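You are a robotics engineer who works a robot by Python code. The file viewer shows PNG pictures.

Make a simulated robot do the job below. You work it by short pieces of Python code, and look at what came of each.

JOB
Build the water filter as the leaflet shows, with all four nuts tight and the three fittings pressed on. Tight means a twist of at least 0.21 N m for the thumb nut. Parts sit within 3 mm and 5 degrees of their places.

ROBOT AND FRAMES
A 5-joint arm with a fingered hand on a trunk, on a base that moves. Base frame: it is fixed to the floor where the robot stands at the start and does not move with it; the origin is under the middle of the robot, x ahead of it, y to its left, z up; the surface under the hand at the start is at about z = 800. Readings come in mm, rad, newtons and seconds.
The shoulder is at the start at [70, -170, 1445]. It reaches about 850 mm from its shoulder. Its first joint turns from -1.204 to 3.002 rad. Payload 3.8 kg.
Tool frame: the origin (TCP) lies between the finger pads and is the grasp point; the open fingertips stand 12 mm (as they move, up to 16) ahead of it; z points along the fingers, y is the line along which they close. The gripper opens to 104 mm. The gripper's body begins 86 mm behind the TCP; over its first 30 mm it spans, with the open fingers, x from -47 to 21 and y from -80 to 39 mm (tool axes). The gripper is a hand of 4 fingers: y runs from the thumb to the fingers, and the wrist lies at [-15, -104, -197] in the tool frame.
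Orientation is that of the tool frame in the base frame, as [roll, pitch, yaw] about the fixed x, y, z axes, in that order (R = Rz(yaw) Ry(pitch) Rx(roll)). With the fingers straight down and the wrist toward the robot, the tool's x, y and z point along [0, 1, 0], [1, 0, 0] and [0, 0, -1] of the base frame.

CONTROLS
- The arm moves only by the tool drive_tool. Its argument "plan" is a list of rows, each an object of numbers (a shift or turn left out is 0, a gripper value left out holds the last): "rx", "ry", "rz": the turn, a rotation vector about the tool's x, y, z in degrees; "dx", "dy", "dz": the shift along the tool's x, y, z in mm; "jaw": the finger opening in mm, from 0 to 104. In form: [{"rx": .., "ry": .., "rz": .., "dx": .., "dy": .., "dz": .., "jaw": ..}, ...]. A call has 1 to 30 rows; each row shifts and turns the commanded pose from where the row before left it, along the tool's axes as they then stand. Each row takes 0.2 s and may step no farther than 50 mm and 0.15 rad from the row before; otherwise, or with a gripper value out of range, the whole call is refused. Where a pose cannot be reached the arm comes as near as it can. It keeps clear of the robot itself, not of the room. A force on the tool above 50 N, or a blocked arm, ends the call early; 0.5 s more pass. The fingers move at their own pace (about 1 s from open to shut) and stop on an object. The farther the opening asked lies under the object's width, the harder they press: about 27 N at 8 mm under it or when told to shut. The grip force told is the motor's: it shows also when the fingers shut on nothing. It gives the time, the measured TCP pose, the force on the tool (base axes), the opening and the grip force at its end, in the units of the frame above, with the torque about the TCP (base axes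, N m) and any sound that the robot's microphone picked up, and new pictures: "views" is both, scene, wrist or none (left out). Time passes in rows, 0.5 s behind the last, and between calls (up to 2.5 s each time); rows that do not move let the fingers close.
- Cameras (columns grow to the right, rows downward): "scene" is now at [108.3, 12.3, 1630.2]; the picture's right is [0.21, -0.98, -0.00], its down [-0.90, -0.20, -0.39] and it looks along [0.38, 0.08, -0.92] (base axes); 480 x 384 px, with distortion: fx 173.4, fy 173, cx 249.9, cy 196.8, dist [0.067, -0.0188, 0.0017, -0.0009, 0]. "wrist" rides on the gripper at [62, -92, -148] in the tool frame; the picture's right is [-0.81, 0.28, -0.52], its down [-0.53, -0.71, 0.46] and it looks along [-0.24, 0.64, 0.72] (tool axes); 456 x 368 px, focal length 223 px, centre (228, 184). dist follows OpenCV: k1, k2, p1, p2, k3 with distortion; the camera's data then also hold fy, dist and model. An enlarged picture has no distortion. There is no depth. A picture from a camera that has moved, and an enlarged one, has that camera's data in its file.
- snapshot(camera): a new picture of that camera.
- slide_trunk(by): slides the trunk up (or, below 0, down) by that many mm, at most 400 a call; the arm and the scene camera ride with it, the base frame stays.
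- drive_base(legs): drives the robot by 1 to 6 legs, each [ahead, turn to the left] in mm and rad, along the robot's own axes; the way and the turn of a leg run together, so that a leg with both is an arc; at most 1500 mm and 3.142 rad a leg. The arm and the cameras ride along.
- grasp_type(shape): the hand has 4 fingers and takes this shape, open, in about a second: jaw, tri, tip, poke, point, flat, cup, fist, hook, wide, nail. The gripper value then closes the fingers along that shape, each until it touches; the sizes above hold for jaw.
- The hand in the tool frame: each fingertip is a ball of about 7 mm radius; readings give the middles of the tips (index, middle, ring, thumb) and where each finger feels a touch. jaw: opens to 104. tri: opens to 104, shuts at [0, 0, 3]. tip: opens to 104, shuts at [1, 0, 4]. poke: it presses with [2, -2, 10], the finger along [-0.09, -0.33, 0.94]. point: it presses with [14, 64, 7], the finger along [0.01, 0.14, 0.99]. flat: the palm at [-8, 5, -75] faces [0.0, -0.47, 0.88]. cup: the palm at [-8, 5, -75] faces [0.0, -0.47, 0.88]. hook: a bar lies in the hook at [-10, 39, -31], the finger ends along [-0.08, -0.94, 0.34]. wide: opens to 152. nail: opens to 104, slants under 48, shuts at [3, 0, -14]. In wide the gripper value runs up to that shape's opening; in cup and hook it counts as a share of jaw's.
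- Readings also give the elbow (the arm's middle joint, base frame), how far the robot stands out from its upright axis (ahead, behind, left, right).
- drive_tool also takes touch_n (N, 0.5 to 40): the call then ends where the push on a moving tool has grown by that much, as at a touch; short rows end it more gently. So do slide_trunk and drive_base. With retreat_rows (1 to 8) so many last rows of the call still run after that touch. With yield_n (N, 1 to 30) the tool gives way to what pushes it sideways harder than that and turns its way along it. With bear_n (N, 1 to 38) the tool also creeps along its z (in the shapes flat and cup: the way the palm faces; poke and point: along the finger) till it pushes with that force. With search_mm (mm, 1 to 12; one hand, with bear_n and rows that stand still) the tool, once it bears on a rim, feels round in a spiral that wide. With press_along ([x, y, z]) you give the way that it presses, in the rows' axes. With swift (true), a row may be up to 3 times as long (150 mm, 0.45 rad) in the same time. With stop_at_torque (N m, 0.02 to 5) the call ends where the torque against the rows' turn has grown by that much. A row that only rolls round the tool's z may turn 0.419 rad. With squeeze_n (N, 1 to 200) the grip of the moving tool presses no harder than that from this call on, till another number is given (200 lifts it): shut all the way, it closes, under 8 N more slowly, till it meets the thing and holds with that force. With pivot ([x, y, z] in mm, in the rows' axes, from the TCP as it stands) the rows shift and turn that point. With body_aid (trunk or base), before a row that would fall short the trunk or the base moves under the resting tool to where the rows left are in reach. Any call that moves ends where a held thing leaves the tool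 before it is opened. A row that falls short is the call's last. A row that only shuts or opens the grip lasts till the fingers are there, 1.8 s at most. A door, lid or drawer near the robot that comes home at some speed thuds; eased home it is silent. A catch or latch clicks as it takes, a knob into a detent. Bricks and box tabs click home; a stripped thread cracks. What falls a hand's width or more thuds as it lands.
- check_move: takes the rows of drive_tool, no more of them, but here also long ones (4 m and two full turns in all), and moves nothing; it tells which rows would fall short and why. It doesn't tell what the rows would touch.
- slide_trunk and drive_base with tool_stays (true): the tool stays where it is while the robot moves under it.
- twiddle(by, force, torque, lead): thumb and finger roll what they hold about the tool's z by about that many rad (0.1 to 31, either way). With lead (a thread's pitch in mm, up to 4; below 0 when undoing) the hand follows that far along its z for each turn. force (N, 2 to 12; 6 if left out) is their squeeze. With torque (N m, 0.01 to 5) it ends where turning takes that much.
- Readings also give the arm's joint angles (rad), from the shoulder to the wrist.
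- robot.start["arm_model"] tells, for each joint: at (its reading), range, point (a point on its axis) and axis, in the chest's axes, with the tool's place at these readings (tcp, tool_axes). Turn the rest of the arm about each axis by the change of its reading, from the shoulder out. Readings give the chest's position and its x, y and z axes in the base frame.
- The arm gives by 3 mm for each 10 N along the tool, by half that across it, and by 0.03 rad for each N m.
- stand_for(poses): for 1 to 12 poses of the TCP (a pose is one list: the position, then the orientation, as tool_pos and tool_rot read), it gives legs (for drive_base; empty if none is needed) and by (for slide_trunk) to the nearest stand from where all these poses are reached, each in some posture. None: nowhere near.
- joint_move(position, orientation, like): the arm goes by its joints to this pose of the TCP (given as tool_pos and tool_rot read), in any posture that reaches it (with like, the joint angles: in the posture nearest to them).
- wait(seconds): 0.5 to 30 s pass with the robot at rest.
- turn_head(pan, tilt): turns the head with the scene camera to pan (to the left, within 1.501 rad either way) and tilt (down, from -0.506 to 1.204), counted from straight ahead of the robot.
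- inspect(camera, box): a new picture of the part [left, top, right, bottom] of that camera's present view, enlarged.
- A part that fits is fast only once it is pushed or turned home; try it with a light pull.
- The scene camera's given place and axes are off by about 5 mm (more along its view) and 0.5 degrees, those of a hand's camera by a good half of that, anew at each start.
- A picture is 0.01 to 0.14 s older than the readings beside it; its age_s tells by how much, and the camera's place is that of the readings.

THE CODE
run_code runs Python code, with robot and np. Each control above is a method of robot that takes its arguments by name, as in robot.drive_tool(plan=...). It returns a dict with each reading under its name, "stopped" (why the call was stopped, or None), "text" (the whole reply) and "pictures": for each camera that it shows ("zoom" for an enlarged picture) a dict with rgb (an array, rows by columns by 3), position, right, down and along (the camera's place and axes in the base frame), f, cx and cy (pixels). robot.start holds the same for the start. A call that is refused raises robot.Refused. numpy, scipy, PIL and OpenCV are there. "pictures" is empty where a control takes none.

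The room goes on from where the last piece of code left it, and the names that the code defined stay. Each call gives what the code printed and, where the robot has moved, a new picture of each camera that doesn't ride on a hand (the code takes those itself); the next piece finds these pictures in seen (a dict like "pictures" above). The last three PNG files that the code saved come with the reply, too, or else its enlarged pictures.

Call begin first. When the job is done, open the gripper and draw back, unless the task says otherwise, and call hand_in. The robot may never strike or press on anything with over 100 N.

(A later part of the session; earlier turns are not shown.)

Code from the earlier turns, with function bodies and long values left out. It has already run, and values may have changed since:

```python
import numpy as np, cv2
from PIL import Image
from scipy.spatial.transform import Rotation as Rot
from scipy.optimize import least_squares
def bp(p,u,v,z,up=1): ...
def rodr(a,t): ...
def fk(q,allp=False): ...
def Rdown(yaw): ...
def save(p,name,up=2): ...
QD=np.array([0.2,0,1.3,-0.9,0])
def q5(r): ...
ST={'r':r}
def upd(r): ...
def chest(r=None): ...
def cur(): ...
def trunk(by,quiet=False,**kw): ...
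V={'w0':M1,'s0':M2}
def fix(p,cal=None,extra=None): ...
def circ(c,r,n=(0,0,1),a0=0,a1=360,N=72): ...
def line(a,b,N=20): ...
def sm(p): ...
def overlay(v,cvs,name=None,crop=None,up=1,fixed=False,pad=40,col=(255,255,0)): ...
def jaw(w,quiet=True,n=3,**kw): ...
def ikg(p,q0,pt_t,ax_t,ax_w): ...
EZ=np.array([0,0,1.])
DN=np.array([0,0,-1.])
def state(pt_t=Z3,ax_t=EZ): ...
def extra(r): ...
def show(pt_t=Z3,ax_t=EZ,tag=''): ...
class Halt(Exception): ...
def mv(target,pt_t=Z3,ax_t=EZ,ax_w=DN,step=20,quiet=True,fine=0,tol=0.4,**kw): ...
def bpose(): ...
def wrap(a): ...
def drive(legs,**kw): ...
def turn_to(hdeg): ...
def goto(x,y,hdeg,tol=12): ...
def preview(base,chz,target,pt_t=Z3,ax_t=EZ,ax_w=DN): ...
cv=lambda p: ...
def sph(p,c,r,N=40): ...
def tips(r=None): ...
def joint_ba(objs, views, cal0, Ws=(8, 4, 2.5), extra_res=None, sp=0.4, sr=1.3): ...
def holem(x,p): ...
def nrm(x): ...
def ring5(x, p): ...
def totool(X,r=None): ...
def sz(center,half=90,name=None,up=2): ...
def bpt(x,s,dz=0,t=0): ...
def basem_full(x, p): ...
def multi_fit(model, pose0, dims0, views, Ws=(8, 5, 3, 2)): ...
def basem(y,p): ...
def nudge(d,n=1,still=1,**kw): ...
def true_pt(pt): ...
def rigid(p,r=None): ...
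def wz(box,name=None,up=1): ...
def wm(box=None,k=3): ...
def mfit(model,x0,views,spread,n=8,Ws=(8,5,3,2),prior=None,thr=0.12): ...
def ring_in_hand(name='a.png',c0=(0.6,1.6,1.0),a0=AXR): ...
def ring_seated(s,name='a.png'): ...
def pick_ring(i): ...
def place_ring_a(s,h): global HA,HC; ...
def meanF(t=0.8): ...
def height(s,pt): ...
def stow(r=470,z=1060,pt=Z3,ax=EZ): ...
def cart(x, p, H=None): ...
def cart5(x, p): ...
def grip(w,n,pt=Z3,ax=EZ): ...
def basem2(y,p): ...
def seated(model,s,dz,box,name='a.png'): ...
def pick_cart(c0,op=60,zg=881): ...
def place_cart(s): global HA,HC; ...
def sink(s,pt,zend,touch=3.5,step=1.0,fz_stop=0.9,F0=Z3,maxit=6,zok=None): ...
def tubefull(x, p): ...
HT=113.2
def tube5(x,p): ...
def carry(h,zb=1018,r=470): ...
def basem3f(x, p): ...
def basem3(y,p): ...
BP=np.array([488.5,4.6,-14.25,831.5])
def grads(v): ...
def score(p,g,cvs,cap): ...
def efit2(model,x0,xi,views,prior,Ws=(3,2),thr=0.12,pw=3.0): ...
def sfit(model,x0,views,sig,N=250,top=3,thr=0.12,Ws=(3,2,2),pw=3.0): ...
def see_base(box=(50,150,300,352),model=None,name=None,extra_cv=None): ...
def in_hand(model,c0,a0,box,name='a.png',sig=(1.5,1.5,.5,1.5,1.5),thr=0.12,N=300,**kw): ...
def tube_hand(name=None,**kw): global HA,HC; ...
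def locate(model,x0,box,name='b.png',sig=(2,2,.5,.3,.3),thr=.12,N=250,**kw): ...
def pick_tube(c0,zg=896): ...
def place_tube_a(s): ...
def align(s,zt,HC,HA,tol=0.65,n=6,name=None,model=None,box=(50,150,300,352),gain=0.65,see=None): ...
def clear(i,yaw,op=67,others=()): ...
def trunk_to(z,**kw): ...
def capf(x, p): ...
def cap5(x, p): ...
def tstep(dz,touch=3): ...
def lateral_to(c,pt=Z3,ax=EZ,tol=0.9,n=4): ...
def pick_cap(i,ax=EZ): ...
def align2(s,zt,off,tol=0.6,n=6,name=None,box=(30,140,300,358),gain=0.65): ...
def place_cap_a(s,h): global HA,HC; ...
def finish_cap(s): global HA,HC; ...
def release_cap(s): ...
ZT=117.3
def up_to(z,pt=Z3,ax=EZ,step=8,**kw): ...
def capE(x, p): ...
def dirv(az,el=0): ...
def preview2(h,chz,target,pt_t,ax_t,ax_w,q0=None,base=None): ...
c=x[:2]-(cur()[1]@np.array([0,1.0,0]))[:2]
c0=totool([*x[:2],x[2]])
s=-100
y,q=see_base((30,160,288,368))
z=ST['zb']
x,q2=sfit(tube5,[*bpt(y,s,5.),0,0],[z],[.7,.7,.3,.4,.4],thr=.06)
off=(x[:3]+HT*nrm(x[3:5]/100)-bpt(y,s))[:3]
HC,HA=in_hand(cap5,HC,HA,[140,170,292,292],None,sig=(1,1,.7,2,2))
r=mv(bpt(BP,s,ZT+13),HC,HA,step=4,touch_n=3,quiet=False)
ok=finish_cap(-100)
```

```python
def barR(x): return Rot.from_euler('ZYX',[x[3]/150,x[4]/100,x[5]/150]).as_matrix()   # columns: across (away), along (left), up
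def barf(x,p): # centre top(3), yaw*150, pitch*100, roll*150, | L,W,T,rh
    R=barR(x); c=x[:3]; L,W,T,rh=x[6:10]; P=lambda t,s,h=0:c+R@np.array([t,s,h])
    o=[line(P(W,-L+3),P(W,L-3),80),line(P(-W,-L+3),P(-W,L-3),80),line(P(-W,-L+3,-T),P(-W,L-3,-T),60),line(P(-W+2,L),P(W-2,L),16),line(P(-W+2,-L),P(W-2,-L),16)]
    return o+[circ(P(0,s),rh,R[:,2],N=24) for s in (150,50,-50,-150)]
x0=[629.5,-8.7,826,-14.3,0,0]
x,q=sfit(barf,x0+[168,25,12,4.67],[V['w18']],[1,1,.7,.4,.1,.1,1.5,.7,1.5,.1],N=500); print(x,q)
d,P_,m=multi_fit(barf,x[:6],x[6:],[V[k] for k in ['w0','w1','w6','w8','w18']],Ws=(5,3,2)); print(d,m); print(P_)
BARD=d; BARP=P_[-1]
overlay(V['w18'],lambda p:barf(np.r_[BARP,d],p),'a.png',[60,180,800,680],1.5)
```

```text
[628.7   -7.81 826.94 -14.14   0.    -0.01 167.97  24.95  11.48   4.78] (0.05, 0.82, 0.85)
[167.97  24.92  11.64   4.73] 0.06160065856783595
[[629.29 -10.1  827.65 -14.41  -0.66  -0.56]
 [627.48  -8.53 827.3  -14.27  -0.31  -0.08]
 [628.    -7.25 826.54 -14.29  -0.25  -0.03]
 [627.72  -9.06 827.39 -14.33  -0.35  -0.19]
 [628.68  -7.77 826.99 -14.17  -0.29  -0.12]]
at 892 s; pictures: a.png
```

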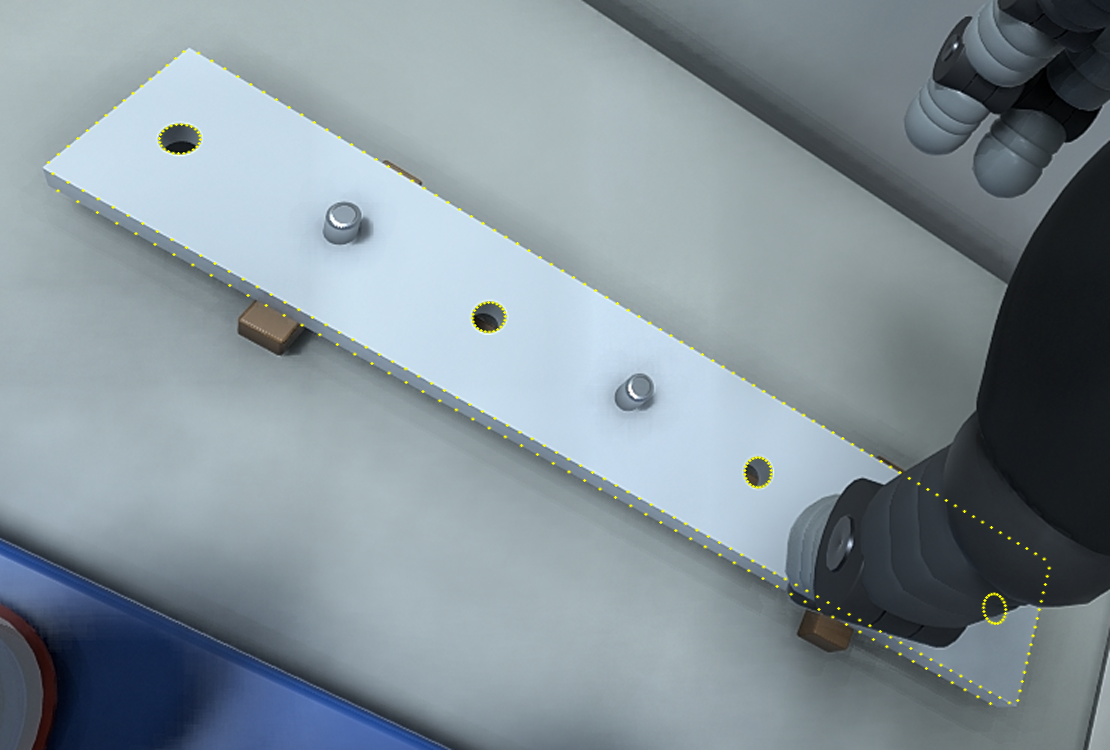

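```python
BARP=np.array([628.5,-8.3,826.7,-14.25,0,0])
up_to(1070,step=15); mv([480,-10,1075]); stow(r=450,z=1075); upd(robot.grasp_type(shape='jaw')); jaw(68)
goto(25,209,-5.45,tol=5)
for k in range(3):
    if abs(np.degrees(bpose()[2])+5.45)>0.4: turn_to(-5.45)
b=bpose(); print(b[:2],np.degrees(b[2]))
th=np.radians(-4); AXB=np.array([0,-np.sin(th),np.cos(th)]); PB_=np.array([-5,0,3.2])
for cz in (1400,1415,1425): preview2(np.degrees(b[2]),cz,[628.5,-8.3,820.5],PB_,AXB,DN,QD)
for cz in (1460,): preview2(np.degrees(b[2]),cz,[488.5,4.6,1005],PB_,AXB,DN,QD)
```

```text
base [ 27.1 209.4] -5.13 [28.7, 208.8, -0.088]
[ 27.1 209.4] -5.129070589341648
h -5.129070589341648 cz 1400 e 0.0 q [ 0.49  0.01  0.87 -0.79  0.01] z [-0.07  0.01 -1.  ] y [ 0.99 -0.1  -0.07] elbow [ 268.   16. 1115.] wrist [ 538.   -9. 1028.] cam [554.  66. 978.]
h -5.129070589341648 cz 1415 e 0.0 q [ 0.52  0.01  0.77 -0.71  0.01] z [-0.07  0.01 -1.  ] y [ 0.99 -0.1  -0.07] elbow [ 275.   16. 1135.] wrist [ 538.   -9. 1028.] cam [554.  66. 978.]
h -5.129070589341648 cz 1425 e 0.0 q [ 0.54  0.    0.69 -0.66  0.01] z [-0.07  0.01 -1.  ] y [ 0.99 -0.1  -0.07] elbow [ 281.   15. 1150.] wrist [ 538.   -9. 1028.] cam [554.  66. 978.]
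h -5.129070589341648 cz 1460 e 0.0 q [ 0.05  0.01  1.94 -1.42  0.02] z [-0.07  0.01 -1.  ] y [ 0.99 -0.1  -0.07] elbow [ 128.   28. 1123.] wrist [ 398.    4. 1212.] cam [ 414.   79. 1163.]
at 904 s; pictures: scene
```

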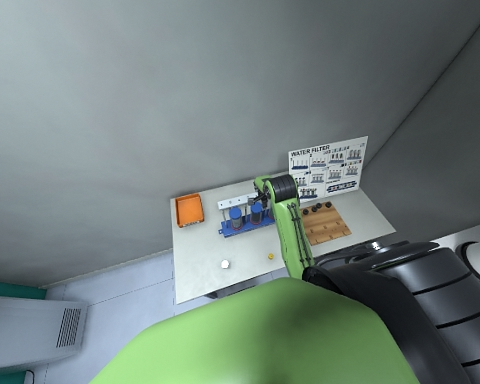

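```python
trunk_to(1478); mv([628.5,-8.3,1070],PB_,AXB); r=mv([628.5,-8.3,875],PB_,AXB,step=6,touch_n=3,quiet=False); assert not r['stopped']
def bar6(x,p): return barf(np.r_[x,BARD],p)
z=wz([0,60,330,326]); x,q=sfit(bar6,BARP,[z],[1.2,1.2,.7,.4,.2,.2]); print(x,q); XB=x
overlay(z,lambda p:bar6(x,p),'a.png',up=1.8); sz([520,0,1000],110,'b.png',1.6)
```

```text
pt [628.4  -8.2 872.5] tilt(x,y) [-0.1   0.07] yaw -5.8 F [-0.2, -0.8, 0.1] M [0.04, 0.02, -0.06] open 67.9 grip 0.1 chest z 1477.7 q [ 0.55  0.01  0.68 -0.65  0.01]  
[628.04  -7.94 827.75 -14.58  -0.02  -0.08] (0.08, 0.7, 0.73)
at 916 s; pictures: scene, a.png, b.png
```

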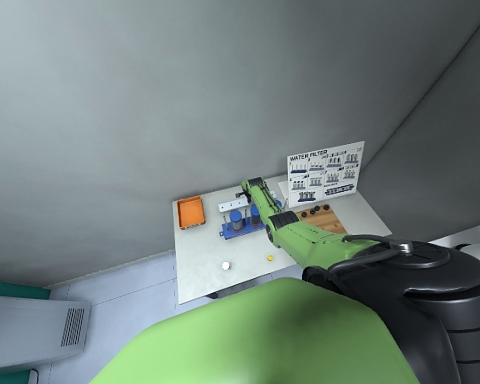

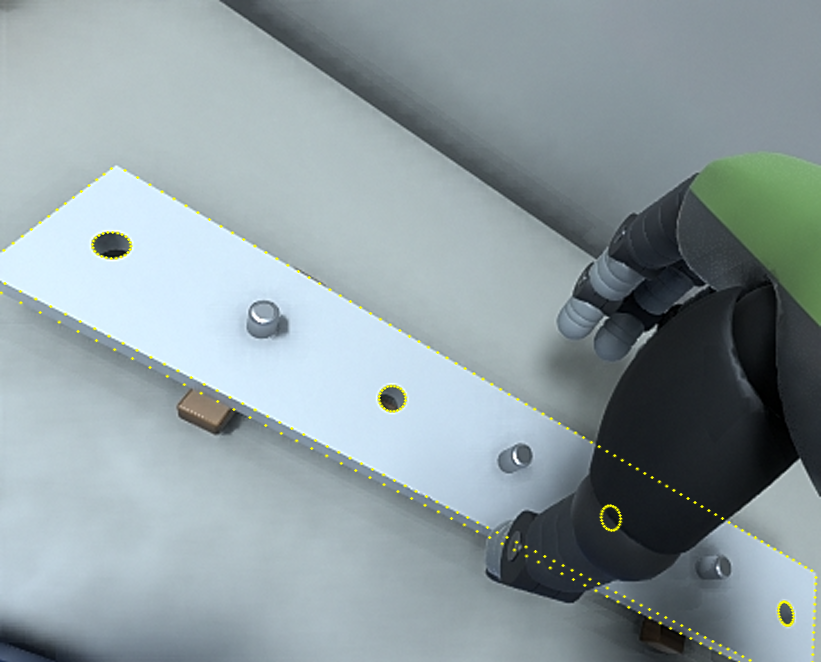

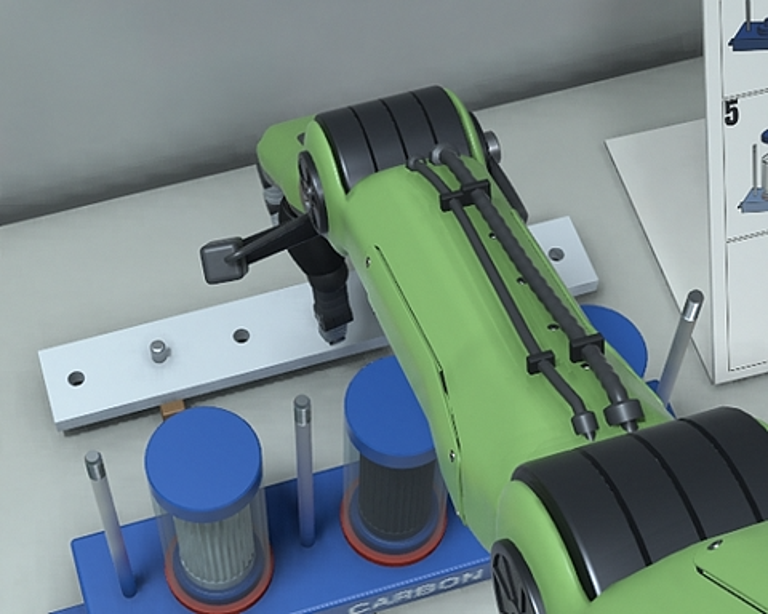

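```python
z=wz([80,200,156,261]); 
R_=barR(XB); P=lambda t,s,h=0:XB[:3]+R_@np.array([t,s,h])
a=overlay(z,lambda p:[line(P(-24.92,40,-h),P(-24.92,130,-h),25) for h in (0,6,12)],up=1.5)
b_=overlay(V['w3'],lambda p:[line(bpt(np.array([628.9,-8.6,-14.25,826]),-168,-h,-24.9),bpt(np.array([628.9,-8.6,-14.25,826]),-100,-h,-24.9),15) for h in (0,12)],crop=[560,290,700,440],up=3.68)
Image.fromarray(np.hstack([a,b_[:a.shape[0]]])).save('a.png')
```

```text
at 916 s; pictures: a.png
```

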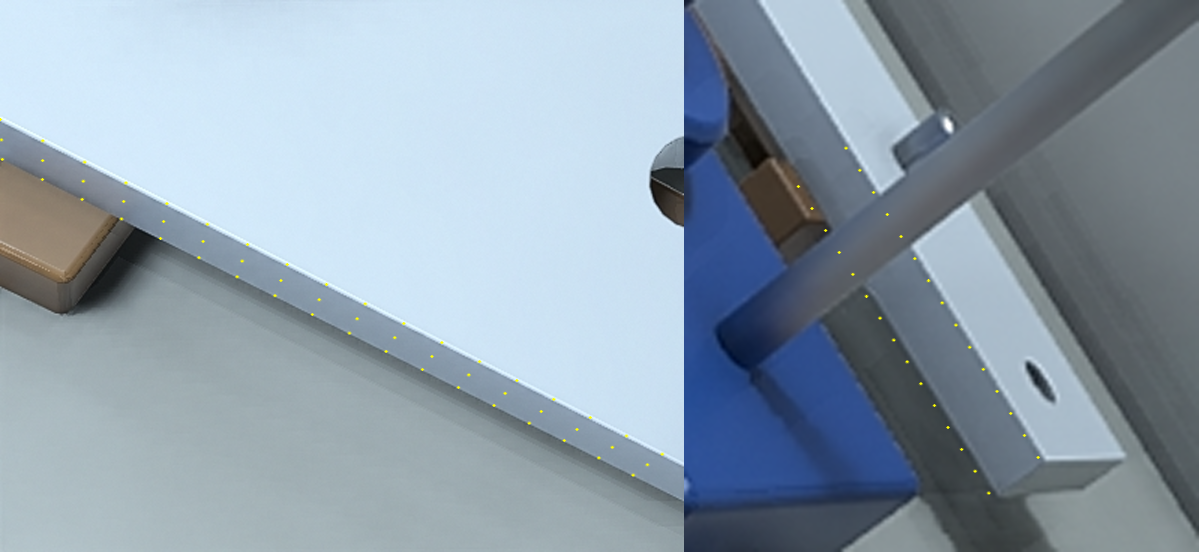

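```python
for dz in (-14,-12,-10,-7):
    r=trunk(dz,True,touch_n=2.5); p,R=cur(); print((p+R@PB_).round(1),round(p[2]-chest()[0][2],1),r['joint angles'],r['wrist_force'],r['moment'],r['stopped'],r.get('touch'))
    if r['stopped']: break
z=wz([0,60,330,326]); x,q=sfit(bar6,BARP,[z],[1.2,1.2,.7,.4,.2,.2]); print(x,q,totool(x[:3]-[0,0,6])); XB=x
sz([520,0,980],100,'b.png',1.6)
```

```text
[627.2  -9.6 858.9] -602.3 [0.548, 0.005, 0.0, 0.672, 0.0, -0.646, 0.009] [0.7, -0.8, 0.1] [-0.02, 0.01, 0.01] None None
[626.5  -9.1 846. ] -605.4 [0.553, 0.005, 0.0, 0.656, 0.0, -0.635, 0.009] [-0.3, 0.3, 0.0] [-0.02, -0.01, 0.01] None None
[628.1  -9.  837.2] -602.2 [0.548, 0.005, 0.0, 0.675, 0.0, -0.649, 0.009] [0.1, 0.2, 0.7] [0.0, 0.01, 0.01] None None
[628.1  -9.5 830.6] -603.2 [0.55, 0.005, 0.0, 0.665, 0.0, -0.642, 0.009] [0.0, -0.9, 1.0] [0.0, -0.03, 0.01] None None
[628.3   -8.98 828.75 -14.51  -0.09   0.08] (0.1, 0.53, 0.52) [-4.42  0.73 11.02]
at 921 s; pictures: scene, b.png
```

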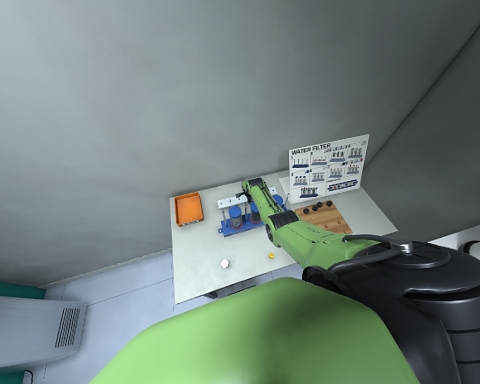

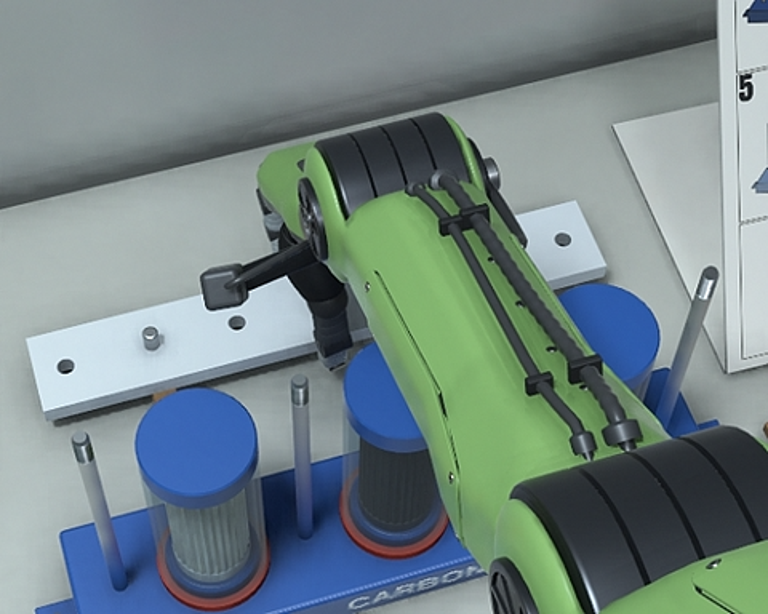

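```python
for dz in (-4,-4):
    r=trunk(dz,True,touch_n=2.5); p,R=cur(); print((p+R@PB_).round(1),round(p[2]-chest()[0][2],1),r['joint angles'],r['wrist_force'],r['moment'],r['stopped'],r.get('touch'))
    if r['stopped']: break
z=wz([0,60,330,326]); x,q=sfit(bar6,XB,[z],[1.2,1.2,1,.4,.2,.2]); print(x,q,totool(x[:3]-[0,0,6])); XB=x
print(tips()[:,2]-x[2]); overlay(z,lambda p:bar6(x,p),'a.png',up=1.8)
```

```text
[628.   -8.9 824.4] -604.0 [0.546, 0.005, 0.0, 0.677, 0.0, -0.649, 0.009] [0.7, 0.2, 0.0] [-0.01, 0.03, -0.03] None None
[628.6  -9.2 822. ] -604.0 [0.552, 0.005, 0.0, 0.661, 0.0, -0.639, 0.009] [-0.9, -0.4, -0.4] [0.04, 0.0, 0.0] None None
[628.69  -8.76 828.27 -14.53  -0.1    0.02] (0.07, 0.51, 0.54) [-4.5   0.05  2.93]
[-9.32 -9.79 -7.36 -3.08]
at 923 s; pictures: scene, a.png
```

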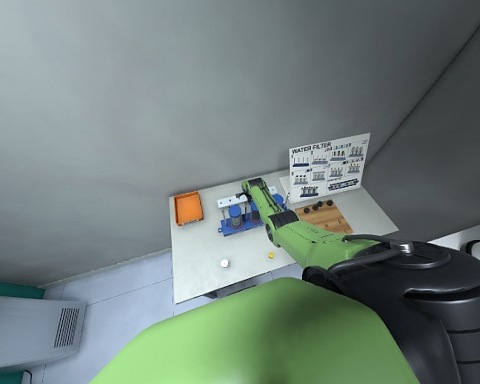

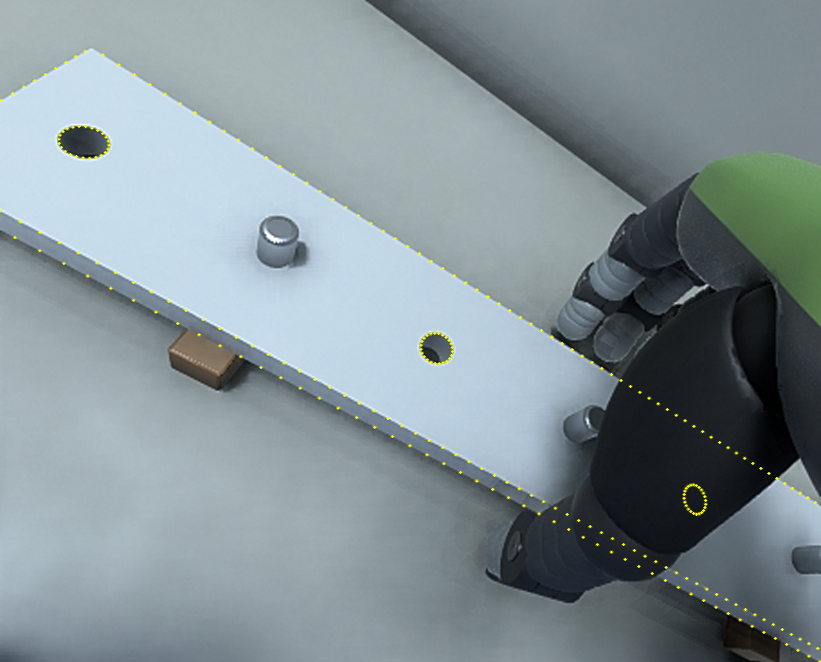

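```python
def bar_hand(name=None,sig=(1,1,1,2,1.5,2),N=400,prev=None):
    global BH
    p,R=cur(); ct,Rt=prev or BH; c=p+R@ct; e=Rot.from_matrix(R@Rt).as_euler('ZYX'); x0=np.r_[c,e[0]*150,e[1]*100,e[2]*150]
    z=wz([0,60,330,326]); x,q=sfit(bar6,x0,[z],sig,N=N)
    BH=(totool(x[:3]),R.T@barR(x)); Rrel=Rot.from_matrix(Rdown(0)@BH[1]).as_euler('ZYX',degrees=True)
    print('bar',x[:3],'yaw,pitch,roll',np.degrees(x[3:]/[150,100,150]),q,'| in tool',BH[0],Rrel)
    if name: overlay(z,lambda p:bar6(x,p),name,up=1.8)
    ST['z']=z; return x
BH=(totool(XB[:3]),cur()[1].T@barR(XB)); bar_hand()
grip(30,18); jaw(30); show(); print(ST['r']['fingertips']); bar_hand('a.png',sig=(1.5,1.5,.7,6,1,1),N=800)
```

```text
bar [628.65  -8.7  828.4 ] yaw,pitch,roll [-5.58 -0.1  -0.08] (0.07, 0.52, 0.54) | in tool [-4.44 -0.43 -3.18] [ 0.2  -4.2  -0.15]
grip pt [629.7  -4.1 825.2] tilt(x,y) [-3.96  0.46] yaw -5.8 F [1.0, -0.5, 1.1] M [0.02, -0.07, 0.02] open 41.4 grip 17.6 chest z 1429.2 q [ 0.55  0.01  0.66 -0.64  0.01]  ['mean force: [0.32, -0.34, 0.26]', 'touch: [[6.1, 22.3, 4.1], [-11.2, 23.2, 4.8], [-28.0, 21.4, 0.8], [0.7, -27.4, 3.1]]']
 pt [629.6  -4.  825.1] tilt(x,y) [-3.96  0.46] yaw -5.8 F [0.2, 0.4, 0.8] M [0.0, -0.08, -0.04] open 41.4 grip 18.6 chest z 1429.2 q [ 0.55  0.01  0.66 -0.64  0.01]  ['mean force: [0.5, -0.45, 0.43]', 'touch: [[6.8, 22.9, 4.1], [-11.6, 23.3, 4.2], [-27.2, 22.1, 0.7], [0.1, -26.8, 2.5]]']
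[[5.5, 27.2, 3.4], [-11.4, 28.1, 4.0], [-27.8, 27.2, 0.0], [0.7, -32.0, 3.3]]
bar [628.21  -8.1  828.35] yaw,pitch,roll [-7.05  0.3  -0.07] (0.06, 0.53, 0.53) | in tool [-4.21 -1.19 -3.18] [-1.28 -3.69 -0.03]
at 926 s; pictures: scene, a.png
```

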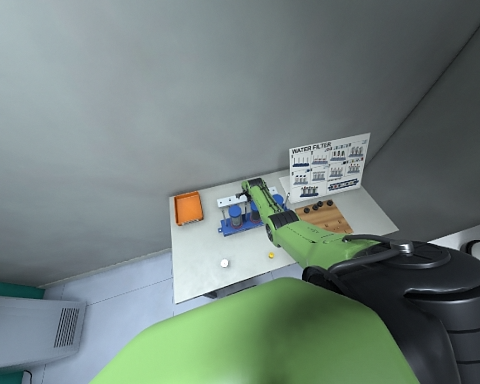

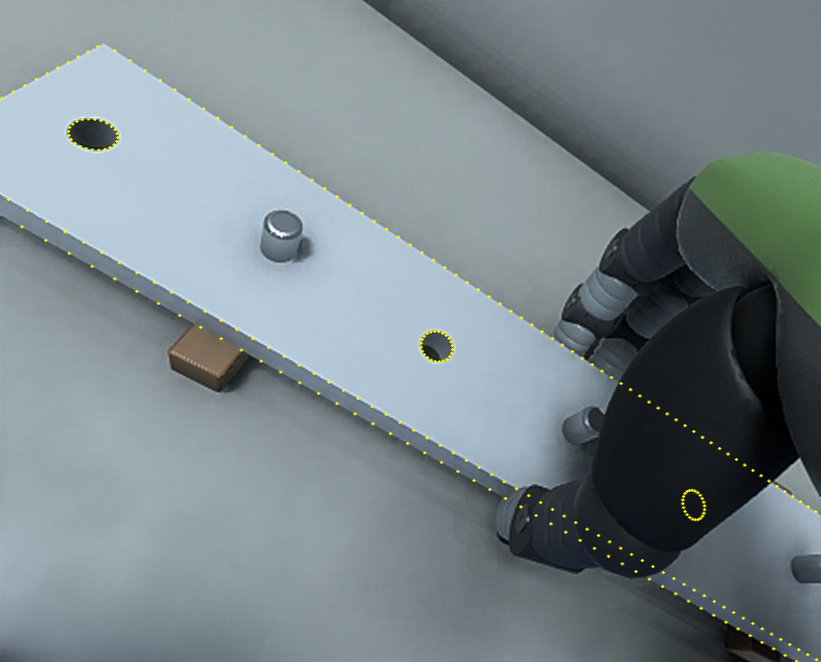

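```python
trunk(7,True,touch_n=12); show(); print(meanF()); bar_hand(sig=(1.5,1.5,1,6,3,3),N=900)
for k in range(3):
    upd(robot.wait(seconds=2)); bar_hand('a.png',sig=(.7,.7,.5,2,1,1.5),N=300)
print(ST['r'].get('touch'))
```

```text
pt [629.4  -4.2 832. ] tilt(x,y) [-4.07  0.47] yaw -5.8 F [-0.1, 0.6, -1.5] M [0.0, -0.04, 0.02] open 41.2 grip 17.6 chest z 1434.2 q [ 0.55  0.01  0.68 -0.65  0.01]  ['touch: [[6.1, 23.1, 4.2], [-11.1, 22.7, 3.8], [-27.5, 22.9, -0.5], [0.4, -26.2, 3.0]]']
(array([ 0.  ,  0.34, -2.11]), array([-0.02,  0.04, -0.05]))
bar [627.58  -8.65 835.03] yaw,pitch,roll [-5.45  1.12 -0.07] (0.06, 0.51, 0.52) | in tool [-4.47 -1.31 -3.15] [ 0.33 -2.98 -0.15]
bar [627.6   -8.4  835.02] yaw,pitch,roll [-6.32  0.98 -0.28] (0.07, 0.53, 0.54) | in tool [-4.34 -1.4  -3.13] [-0.54 -3.13 -0.3 ]
bar [627.57  -8.47 835.08] yaw,pitch,roll [-6.34  0.94 -0.32] (0.06, 0.54, 0.54) | in tool [-4.31 -1.44 -3.19] [-0.56 -3.16 -0.33]
bar [627.46  -8.47 835.1 ] yaw,pitch,roll [-6.34  0.95 -0.33] (0.06, 0.53, 0.55) | in tool [-4.31 -1.45 -3.21] [-0.56 -3.16 -0.34]
[[6.0, 23.2, 3.9], [-10.5, 22.4, 4.5], [-26.8, 22.0, 1.5], [-0.2, -27.9, 3.1]]
at 934 s; pictures: scene, a.png
```

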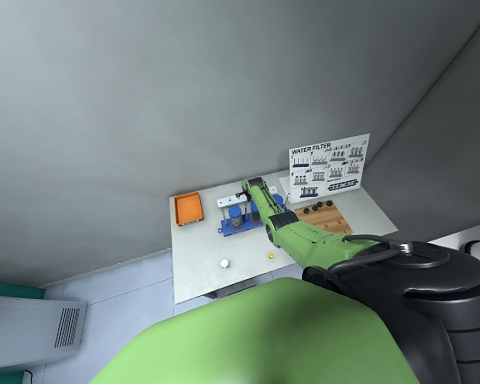

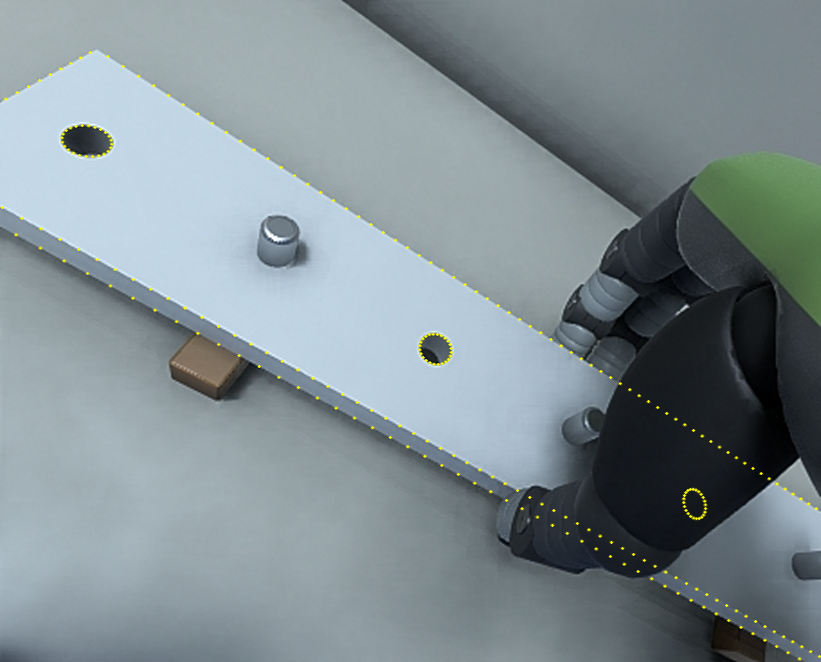

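```python
def bar_pt(h=0): return BH[0]+BH[1]@np.array([0,0,h])
def bar_ax(): return -BH[1][:,2]
trunk(20,True,touch_n=12); trunk(20,True,touch_n=12); bar_hand(sig=(1,1,.7,4,2,2),N=600)
up_to(950,bar_pt(),bar_ax(),step=6); bar_hand(sig=(1,1,.7,4,2,2),N=600)
up_to(1022,bar_pt(),bar_ax(),step=6); bar_hand(sig=(1,1,.7,4,2,2),N=600)
mv(bpt(BP,0,162+12+14),bar_pt(),bar_ax(),step=6,quiet=False); x=bar_hand('a.png',sig=(1,1,.7,4,2,2),N=600)
```

```text
bar [627.33  -7.69 874.99] yaw,pitch,roll [-6.23  1.1  -0.37] (0.08, 0.52, 0.55) | in tool [-4.33 -1.38 -3.09] [-0.57 -3.12 -0.27]
bar [626.96  -8.18 949.43] yaw,pitch,roll [-6.63  0.   -0.08] (0.08, 0.53, 0.56) | in tool [-4.32 -1.36 -3.07] [-0.63 -3.13 -0.21]
bar [ 626.56   -7.86 1024.27] yaw,pitch,roll [-7.14 -0.46  0.16] (0.09, 0.51, 0.54) | in tool [-4.63 -1.61 -2.89] [-1.08 -3.53  0.16]
 pt [ 489.3    4.6 1018.8] tilt(x,y) [0.09 0.26] yaw -6.2 F [-0.6, -0.4, -2.2] M [0.02, -0.01, -0.02] open 41.4 grip 17.7 chest z 1476.0 q [ 0.04  0.01  1.93 -1.38  0.02]  ['touch: [[6.0, 23.4, 4.1], [-10.7, 21.9, 3.5], [-27.2, 21.7, 2.6], [-1.5, -28.1, 2.9]]']
bar [ 488.65    4.04 1017.67] yaw,pitch,roll [-7.57  3.47  2.27] (0.12, 0.52, 0.49) | in tool [-5.3  -2.1  -1.76] [-1.34 -0.    2.18]
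at 949 s; pictures: scene, a.png
```

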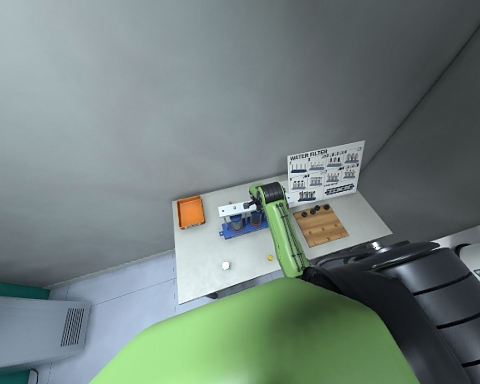

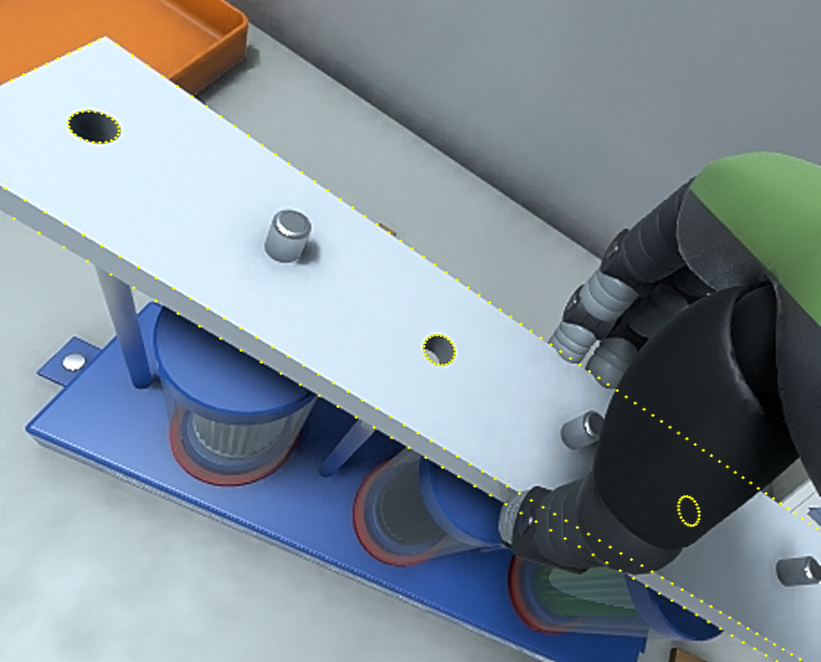

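```python
def bar_solve(center,yaw,pitch=0.,roll=None,dh=0.,dxy=(0,0)):
    """joint solution for bar-top centre + yaw + pitch (roll follows), or + roll (yaw follows)"""
    c,Rc=chest(); q0=q5(ST['r']); p,R=cur(); pm,Rm=fk(q0); pm=c+Rc@pm; Rm=Rc@Rm; dP=p+R@BH[0]-(pm+Rm@BH[0]); dR=R@Rm.T
    Rh=rodr(EZ,np.radians(dh)); c2_=c+np.r_[dxy,0]
    def pose(q):
        pp,RR=fk(q); RR=Rh@Rc@RR; P=c2_+Rh@Rc@pp+RR@BH[0]+dP; return P,np.degrees(Rot.from_matrix(dR@RR@BH[1]).as_euler('ZYX'))
    def res(q):
        P,e=pose(q); return np.r_[P-center,3*(e[1]-pitch),3*((e[0]-yaw) if roll is None else (e[2]-roll))]
    s=least_squares(res,q0,xtol=1e-12,ftol=1e-12); return s.x,pose(s.x)[1],np.linalg.norm(s.fun)
tgt=bpt(BP,0,162+12+8)
print(bar_solve(tgt,-5.44)); print(bar_solve(tgt,-5.44,roll=0))
for dh in (-2,2,4): print(dh,bar_solve(tgt,-5.44,dh=dh))
```

```text
(array([-0.  ,  0.01,  1.94, -1.29, -0.02]), array([-5.44,  0.  ,  1.11]), np.float64(6.039061895774793e-13))
(array([-0.  ,  0.  ,  1.94, -1.29, -0.06]), array([-3.75,  0.  , -0.  ]), np.float64(2.3480487314087987e-13))
-2 (array([ 0.01, -0.03,  1.92, -1.29, -0.07]), array([-5.44,  0.  ,  1.87]), np.float64(2.900247026612373e-13))
2 (array([-0.02,  0.05,  1.96, -1.29,  0.02]), array([-5.44,  0.  ,  0.36]), np.float64(2.195141159159322e-13))
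4 (array([-0.04,  0.09,  1.98, -1.29,  0.07]), array([-5.44, -0.  , -0.39]), np.float64(2.988416923302883e-13))
at 949 s; pictures: none, as the robot has not moved
```

```python
def go_q(qt,n=None,still=1,**kw):
    q=q5(ST['r']); p0,R0=fk(q); p1,R1=fk(qt)
    n=n or int(max(1,np.ceil(np.linalg.norm(p1-p0)/2.0),np.ceil(np.degrees(Rot.from_matrix(R0.T@R1).magnitude())/0.7))); rows=[];pp,RR=p0,R0
    for i in range(1,n+1):
        pi,Ri=fk(q+(qt-q)*i/n); rows.append(dict(zip(['dx','dy','dz','rx','ry','rz'],map(float,np.r_[RR.T@(pi-pp),Rot.from_matrix(RR.T@Ri).as_rotvec(degrees=True)])))); pp,RR=pi,Ri
    return upd(robot.drive_tool(plan=rows+[{}]*still,**kw))
def bar_err(name=None,sig=(.8,.8,.6,3,1.5,2)):
    x=bar_hand(None,sig=sig,N=500); z=ST['z']; y,q=sfit(basem3,BP,[z],[1,1,.25,.5],N=150,top=2)
    R=barR(x); E=[]
    for s in (150,50,-50,-150):
        h=x[:3]+R@np.array([0,s,-12]); E.append(h-bpt(y,s,161.7))
    E=np.array(E); print('  base',y,q,'\n  hole-rod',E.round(1).tolist())
    if name: overlay(z,lambda p:bar6(x,p)+basem3(y,p),name,up=1.8)
    return x,y,E
x,y,E=bar_err()
for it in range(5):
    q,e,_=bar_solve(bpt(y,0,180.5),np.degrees(y[2]/150)); q0=q5(ST['r']); go_q(q0+(q-q0)*(1 if it==0 else .7),touch_n=4)
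    x,y,E=bar_err('a.png')
    if np.linalg.norm(E[:,:2],axis=1).max()<0.8: break
```

```text
bar [ 488.83    3.91 1017.08] yaw,pitch,roll [-7.44  3.66  2.56] (0.1, 0.51, 0.54) | in tool [-5.41 -1.87 -1.19] [-1.22  0.19  2.46]
  base [490.79   5.3  -14.1  832.12] (0.34, 0.28, 0.42) 
  hole-rod [[3.1, -1.6, 18.0], [-0.7, -1.0, 13.5], [-4.6, -0.5, 9.1], [-8.4, 0.0, 4.6]]
bar [ 489.      3.67 1012.51] yaw,pitch,roll [-6.35  0.22  2.86] (0.09, 0.53, 0.54) | in tool [-4.82 -2.26 -0.63] [-2.12  0.22  3.78]
  base [488.46   3.32 -14.51 831.91] (0.39, 0.36, 0.46) 
  hole-rod [[2.7, 0.5, 14.4], [1.3, 0.8, 9.4], [-0.1, 1.1, 4.4], [-1.6, 1.4, -0.6]]
bar [ 487.53    5.69 1012.01] yaw,pitch,roll [-5.8   0.05  3.06] (0.09, 0.53, 0.56) | in tool [-4.86 -2.18 -0.41] [-2.25  0.13  4.26]
  base [488.36   5.48 -14.34 831.92] (0.31, 0.4, 0.45) 
  hole-rod [[0.0, 0.6, 14.4], [-0.5, 0.8, 9.1], [-1.1, 1.0, 3.7], [-1.6, 1.2, -1.6]]
bar [ 487.41    4.48 1012.37] yaw,pitch,roll [-6.11  0.06  3.22] (0.08, 0.51, 0.56) | in tool [-4.76 -2.09 -0.17] [-2.39  0.08  4.43]
  base [487.53   4.37 -14.43 832.16] (0.33, 0.36, 0.45) 
  hole-rod [[1.5, 0.4, 15.0], [0.4, 0.7, 9.3], [-0.6, 0.9, 3.7], [-1.6, 1.2, -1.9]]
bar [ 488.49    5.35 1011.52] yaw,pitch,roll [-5.62 -0.25  3.46] (0.09, 0.52, 0.56) | in tool [-4.57 -2.07 -0.1 ] [-2.55  0.03  5.11]
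  base [487.66   5.37 -14.37 831.53] (0.25, 0.38, 0.46) 
  hole-rod [[1.2, 0.4, 15.4], [1.1, 0.6, 9.3], [0.9, 0.8, 3.3], [0.7, 1.0, -2.7]]
bar [ 488.55    4.08 1012.21] yaw,pitch,roll [-5.38 -0.21  3.43] (0.07, 0.52, 0.56) | in tool [-4.83 -2.01 -0.06] [-2.42  0.13  5.25]
  base [488.56   3.84 -14.56 832.07] (0.36, 0.4, 0.45) 
  hole-rod [[-0.4, 0.7, 15.4], [-0.1, 0.9, 9.5], [0.3, 1.0, 3.5], [0.6, 1.2, -2.5]]
at 955 s; pictures: scene, a.png
```

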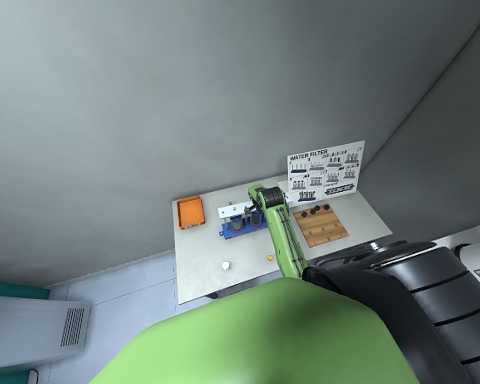

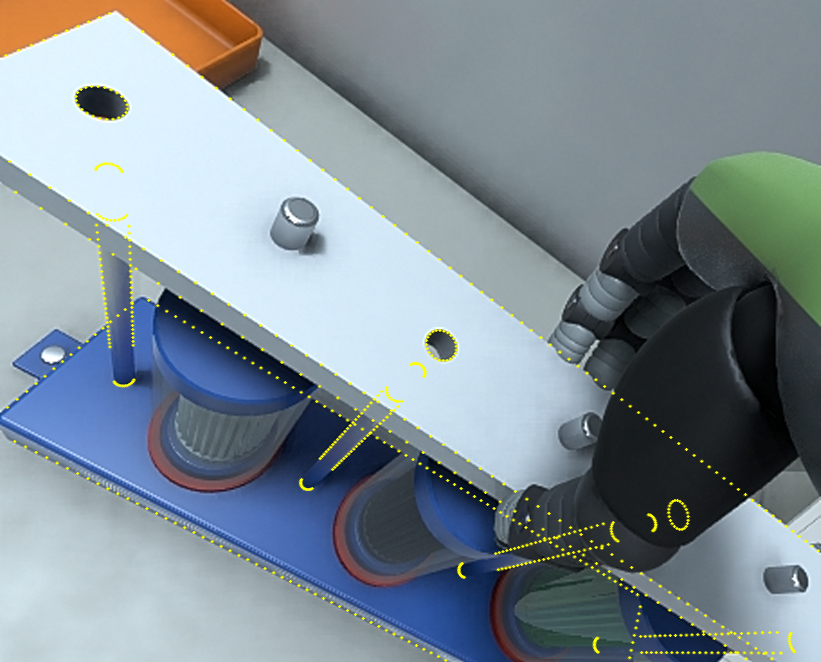

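```python
ST['pt'],ST['ax']=bar_pt(),bar_ax()
r=nudge((0,-.7,-7),n=7,touch_n=4); show(); x,y,E=bar_err('a.png')
```

```text
pt [ 491.     8.9 1005.4] tilt(x,y) [ 0.17 -1.79] yaw -3.1 F [-0.9, -0.2, -2.5] M [0.01, 0.01, -0.04] open 41.0 grip 18.4 chest z 1474.8 q [-0.01  0.    1.92 -1.26 -0.05]  ['touch: [[6.2, 22.9, 4.2], [-9.3, 21.8, 4.0], [-26.4, 20.5, 4.4], [-0.2, -28.2, 3.3]]']
bar [ 488.77    4.17 1005.58] yaw,pitch,roll [-5.27 -0.18  3.78] (0.08, 0.53, 0.56) | in tool [-4.85 -1.97 -0.04] [-2.19  0.15  5.55]
  base [489.47   4.66 -14.44 832.  ] (0.39, 0.36, 0.45) 
  hole-rod [[-1.3, 0.0, 9.8], [-0.8, 0.2, 3.2], [-0.4, 0.4, -3.4], [0.1, 0.6, -10.0]]
at 957 s; pictures: scene, a.png
```

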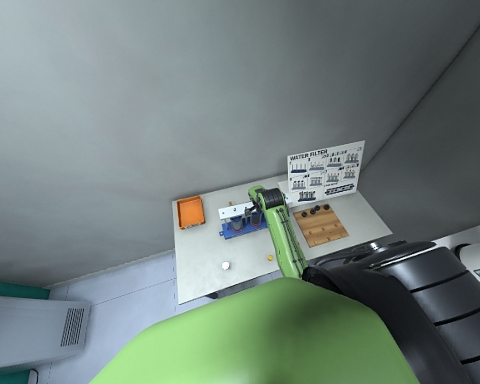

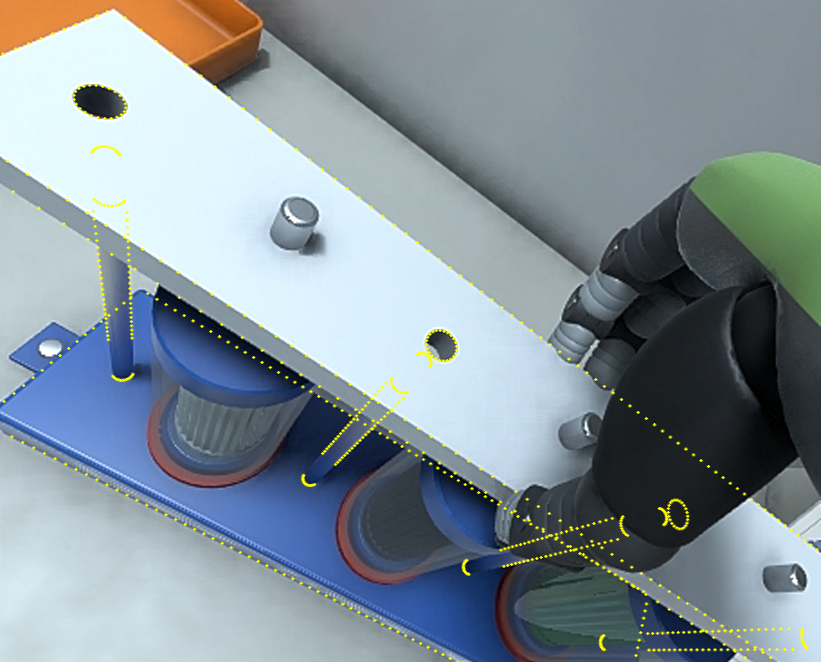

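```python
r=nudge((.6,0,-7),n=7,touch_n=4); show(); x,y,E=bar_err()
if not r['stopped']:
    r=nudge((-E[:2,0].mean()*.6,0,-7),n=7,touch_n=4); show(); x,y,E=bar_err('a.png')
```

```text
pt [491.    7.1 999.4] tilt(x,y) [ 0.1  -1.96] yaw -3.1 F [0.1, 1.8, -2.2] M [0.01, -0.01, -0.07] open 41.0 grip 17.6 chest z 1475.5 q [-0.01  0.01  1.9  -1.24 -0.04]  ['touch: [[6.1, 23.5, 4.2], [-9.4, 22.1, 4.1], [-27.0, 20.3, 4.7], [0.5, -27.9, 2.8]]']
bar [488.79   2.62 999.59] yaw,pitch,roll [-5.57 -0.12  3.01] (0.07, 0.54, 0.56) | in tool [-4.59 -1.97 -0.04] [-2.49  0.17  4.95]
  base [487.96   3.89 -14.37 831.59] (0.55, 0.35, 0.46) 
  hole-rod [[1.1, -0.9, 2.2], [1.0, -0.7, -3.1], [0.9, -0.6, -8.3], [0.7, -0.4, -13.6]]
 pt [488.8   7.4 992.7] tilt(x,y) [ 0.27 -1.97] yaw -3.1 F [0.3, 2.6, -1.9] M [-0.06, -0.01, -0.04] open 41.0 grip 17.4 chest z 1475.5 q [-0.01  0.01  1.88 -1.22 -0.04]  ['touch: [[4.8, 22.5, 4.1], [-9.5, 22.1, 3.7], [-26.7, 20.8, 4.2], [-0.1, -27.8, 3.0]]']
bar [486.79   3.03 992.71] yaw,pitch,roll [-5.37 -0.25  1.84] (0.08, 0.53, 0.55) | in tool [-4.47 -1.78  0.13] [-2.29  0.21  3.77]
  base [486.32   4.29 -14.52 832.18] (0.44, 0.4, 0.46) 
  hole-rod [[0.1, -0.9, -8.4], [0.4, -0.9, -11.6], [0.7, -0.9, -14.8], [1.0, -0.8, -18.0]]
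at 961 s; pictures: scene, a.png
```

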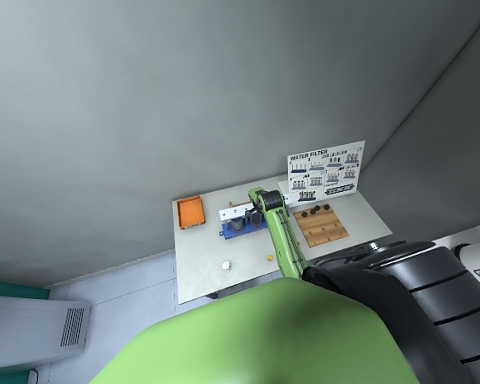

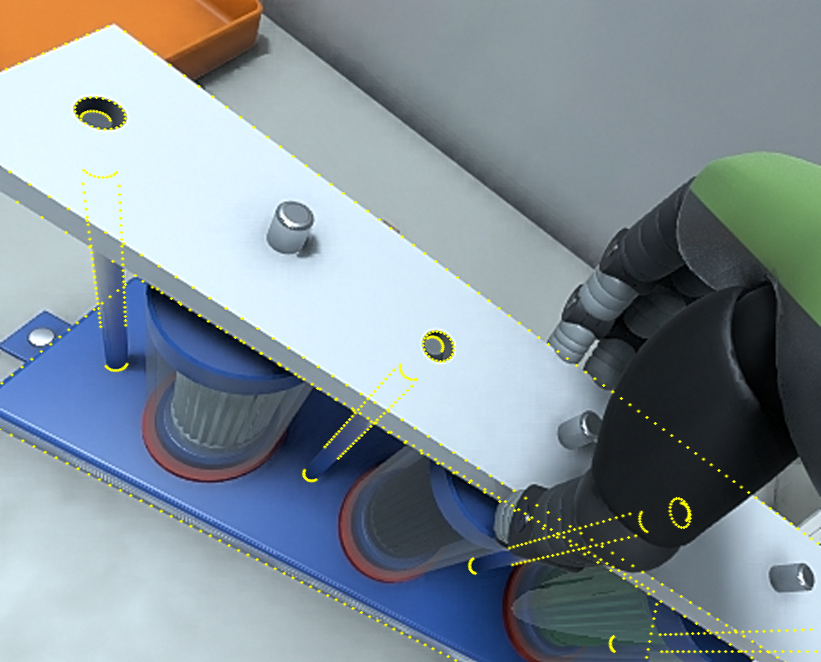

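```python
r=nudge((-.3,.8,-9),n=9,touch_n=5); show()
if not r['stopped']: r=nudge((0,0,-10),n=10,touch_n=4); show()
print(meanF()); x,y,E=bar_err('a.png',sig=(.8,.8,1,3,1.5,4))
```

```text
pt [488.5   8.  986.9] tilt(x,y) [ 0.05 -1.95] yaw -2.9 F [1.1, 1.3, 0.6] M [-0.1, -0.03, 0.01] open 41.0 grip 18.0 chest z 1475.5 q [-0.02  0.01  1.86 -1.2  -0.05] STOP stopped in row 9: the force on the tool changed by as much as was asked; the commanded pose now lies on the row's line, as far along as the tool got ['touch: [[5.5, 23.3, 3.7], [-9.6, 22.0, 4.4], [-26.9, 20.9, 3.2], [-0.2, -28.6, 2.3]]', "stopped in row 9: the force on the tool changed by as much as was asked; the commanded pose now lies on the row's line, as far along as the tool got"]
(array([-0.55,  0.66, -0.43]), array([-0.05,  0.01, -0.05]))
bar [486.44   3.63 987.09] yaw,pitch,roll [-5.23 -0.23 -0.09] (0.07, 0.49, 0.53) | in tool [-4.58 -1.82 -0.15] [-2.16  0.05  1.8 ]
  base [487.31   4.66 -14.19 831.2 ] (0.32, 0.28, 0.36) 
  hole-rod [[-1.3, -1.0, -18.0], [-1.0, -1.0, -17.9], [-0.7, -1.1, -17.7], [-0.3, -1.1, -17.6]]
at 964 s; pictures: scene, a.png
```

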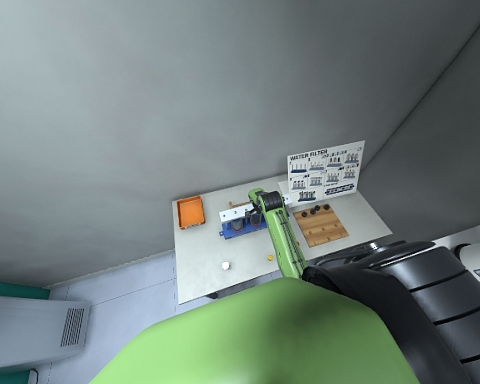

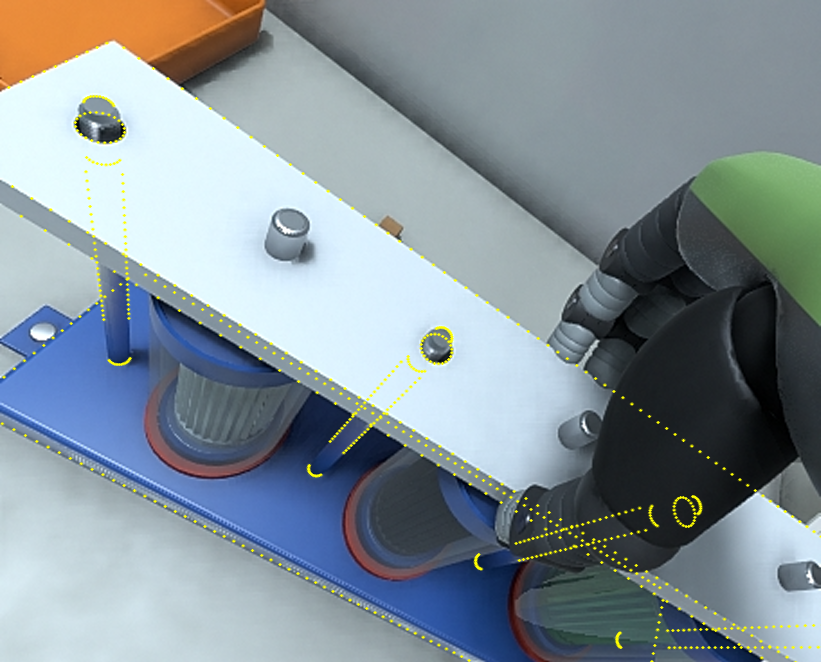

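```python
ST['pt'],ST['ax']=bar_pt(),bar_ax()
r=nudge((0,0,1.2)); r=nudge((.7,1.0,0)); show(); x,y,E=bar_err(sig=(.8,.8,.7,2,1,2))
r=nudge((0,0,-6),n=8,touch_n=5); show(); print(meanF()); x,y,E=bar_err('a.png',sig=(.8,.8,.7,2,1,3))
```

```text
pt [491.4  10.3 988. ] tilt(x,y) [ 0.06 -1.78] yaw -3.0 F [0.3, -1.0, -2.6] M [-0.04, 0.02, -0.07] open 41.0 grip 18.1 chest z 1475.5 q [-0.01  0.    1.87 -1.2  -0.05]  ['touch: [[6.0, 22.4, 4.3], [-10.7, 22.4, 4.1], [-27.4, 20.9, 3.2], [-0.1, -27.8, 2.5]]']
bar [489.13   5.71 988.41] yaw,pitch,roll [-5.44 -0.12  0.27] (0.1, 0.52, 0.55) | in tool [-4.71 -2.03 -0.27] [-2.47  0.1   2.04]
  base [487.91   5.65 -14.52 831.87] (0.5, 0.31, 0.37) 
  hole-rod [[1.0, 0.1, -16.5], [1.2, 0.1, -16.9], [1.3, 0.1, -17.4], [1.5, 0.1, -17.9]]
 pt [491.1   9.6 983.4] tilt(x,y) [ 0.06 -1.78] yaw -3.0 F [-0.2, 0.6, -3.0] M [0.0, 0.03, -0.05] open 41.0 grip 17.8 chest z 1475.5 q [-0.02  0.    1.85 -1.18 -0.05]  ['touch: [[6.4, 22.1, 3.9], [-10.3, 21.7, 3.8], [-26.9, 20.9, 3.4], [-0.3, -27.6, 3.9]]']
(array([-0.67, -0.33, -2.25]), array([-0.01,  0.01, -0.09]))
bar [488.72   4.99 983.72] yaw,pitch,roll [-5.6  -0.15  1.32] (0.07, 0.49, 0.52) | in tool [-4.74 -2.14 -0.18] [-2.63  0.08  3.09]
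  base [488.34   4.77 -14.27 832.51] (0.3, 0.28, 0.35) 
  hole-rod [[0.8, 0.4, -19.0], [0.6, 0.5, -21.3], [0.3, 0.5, -23.6], [0.1, 0.6, -26.0]]
at 968 s; pictures: scene, a.png
```

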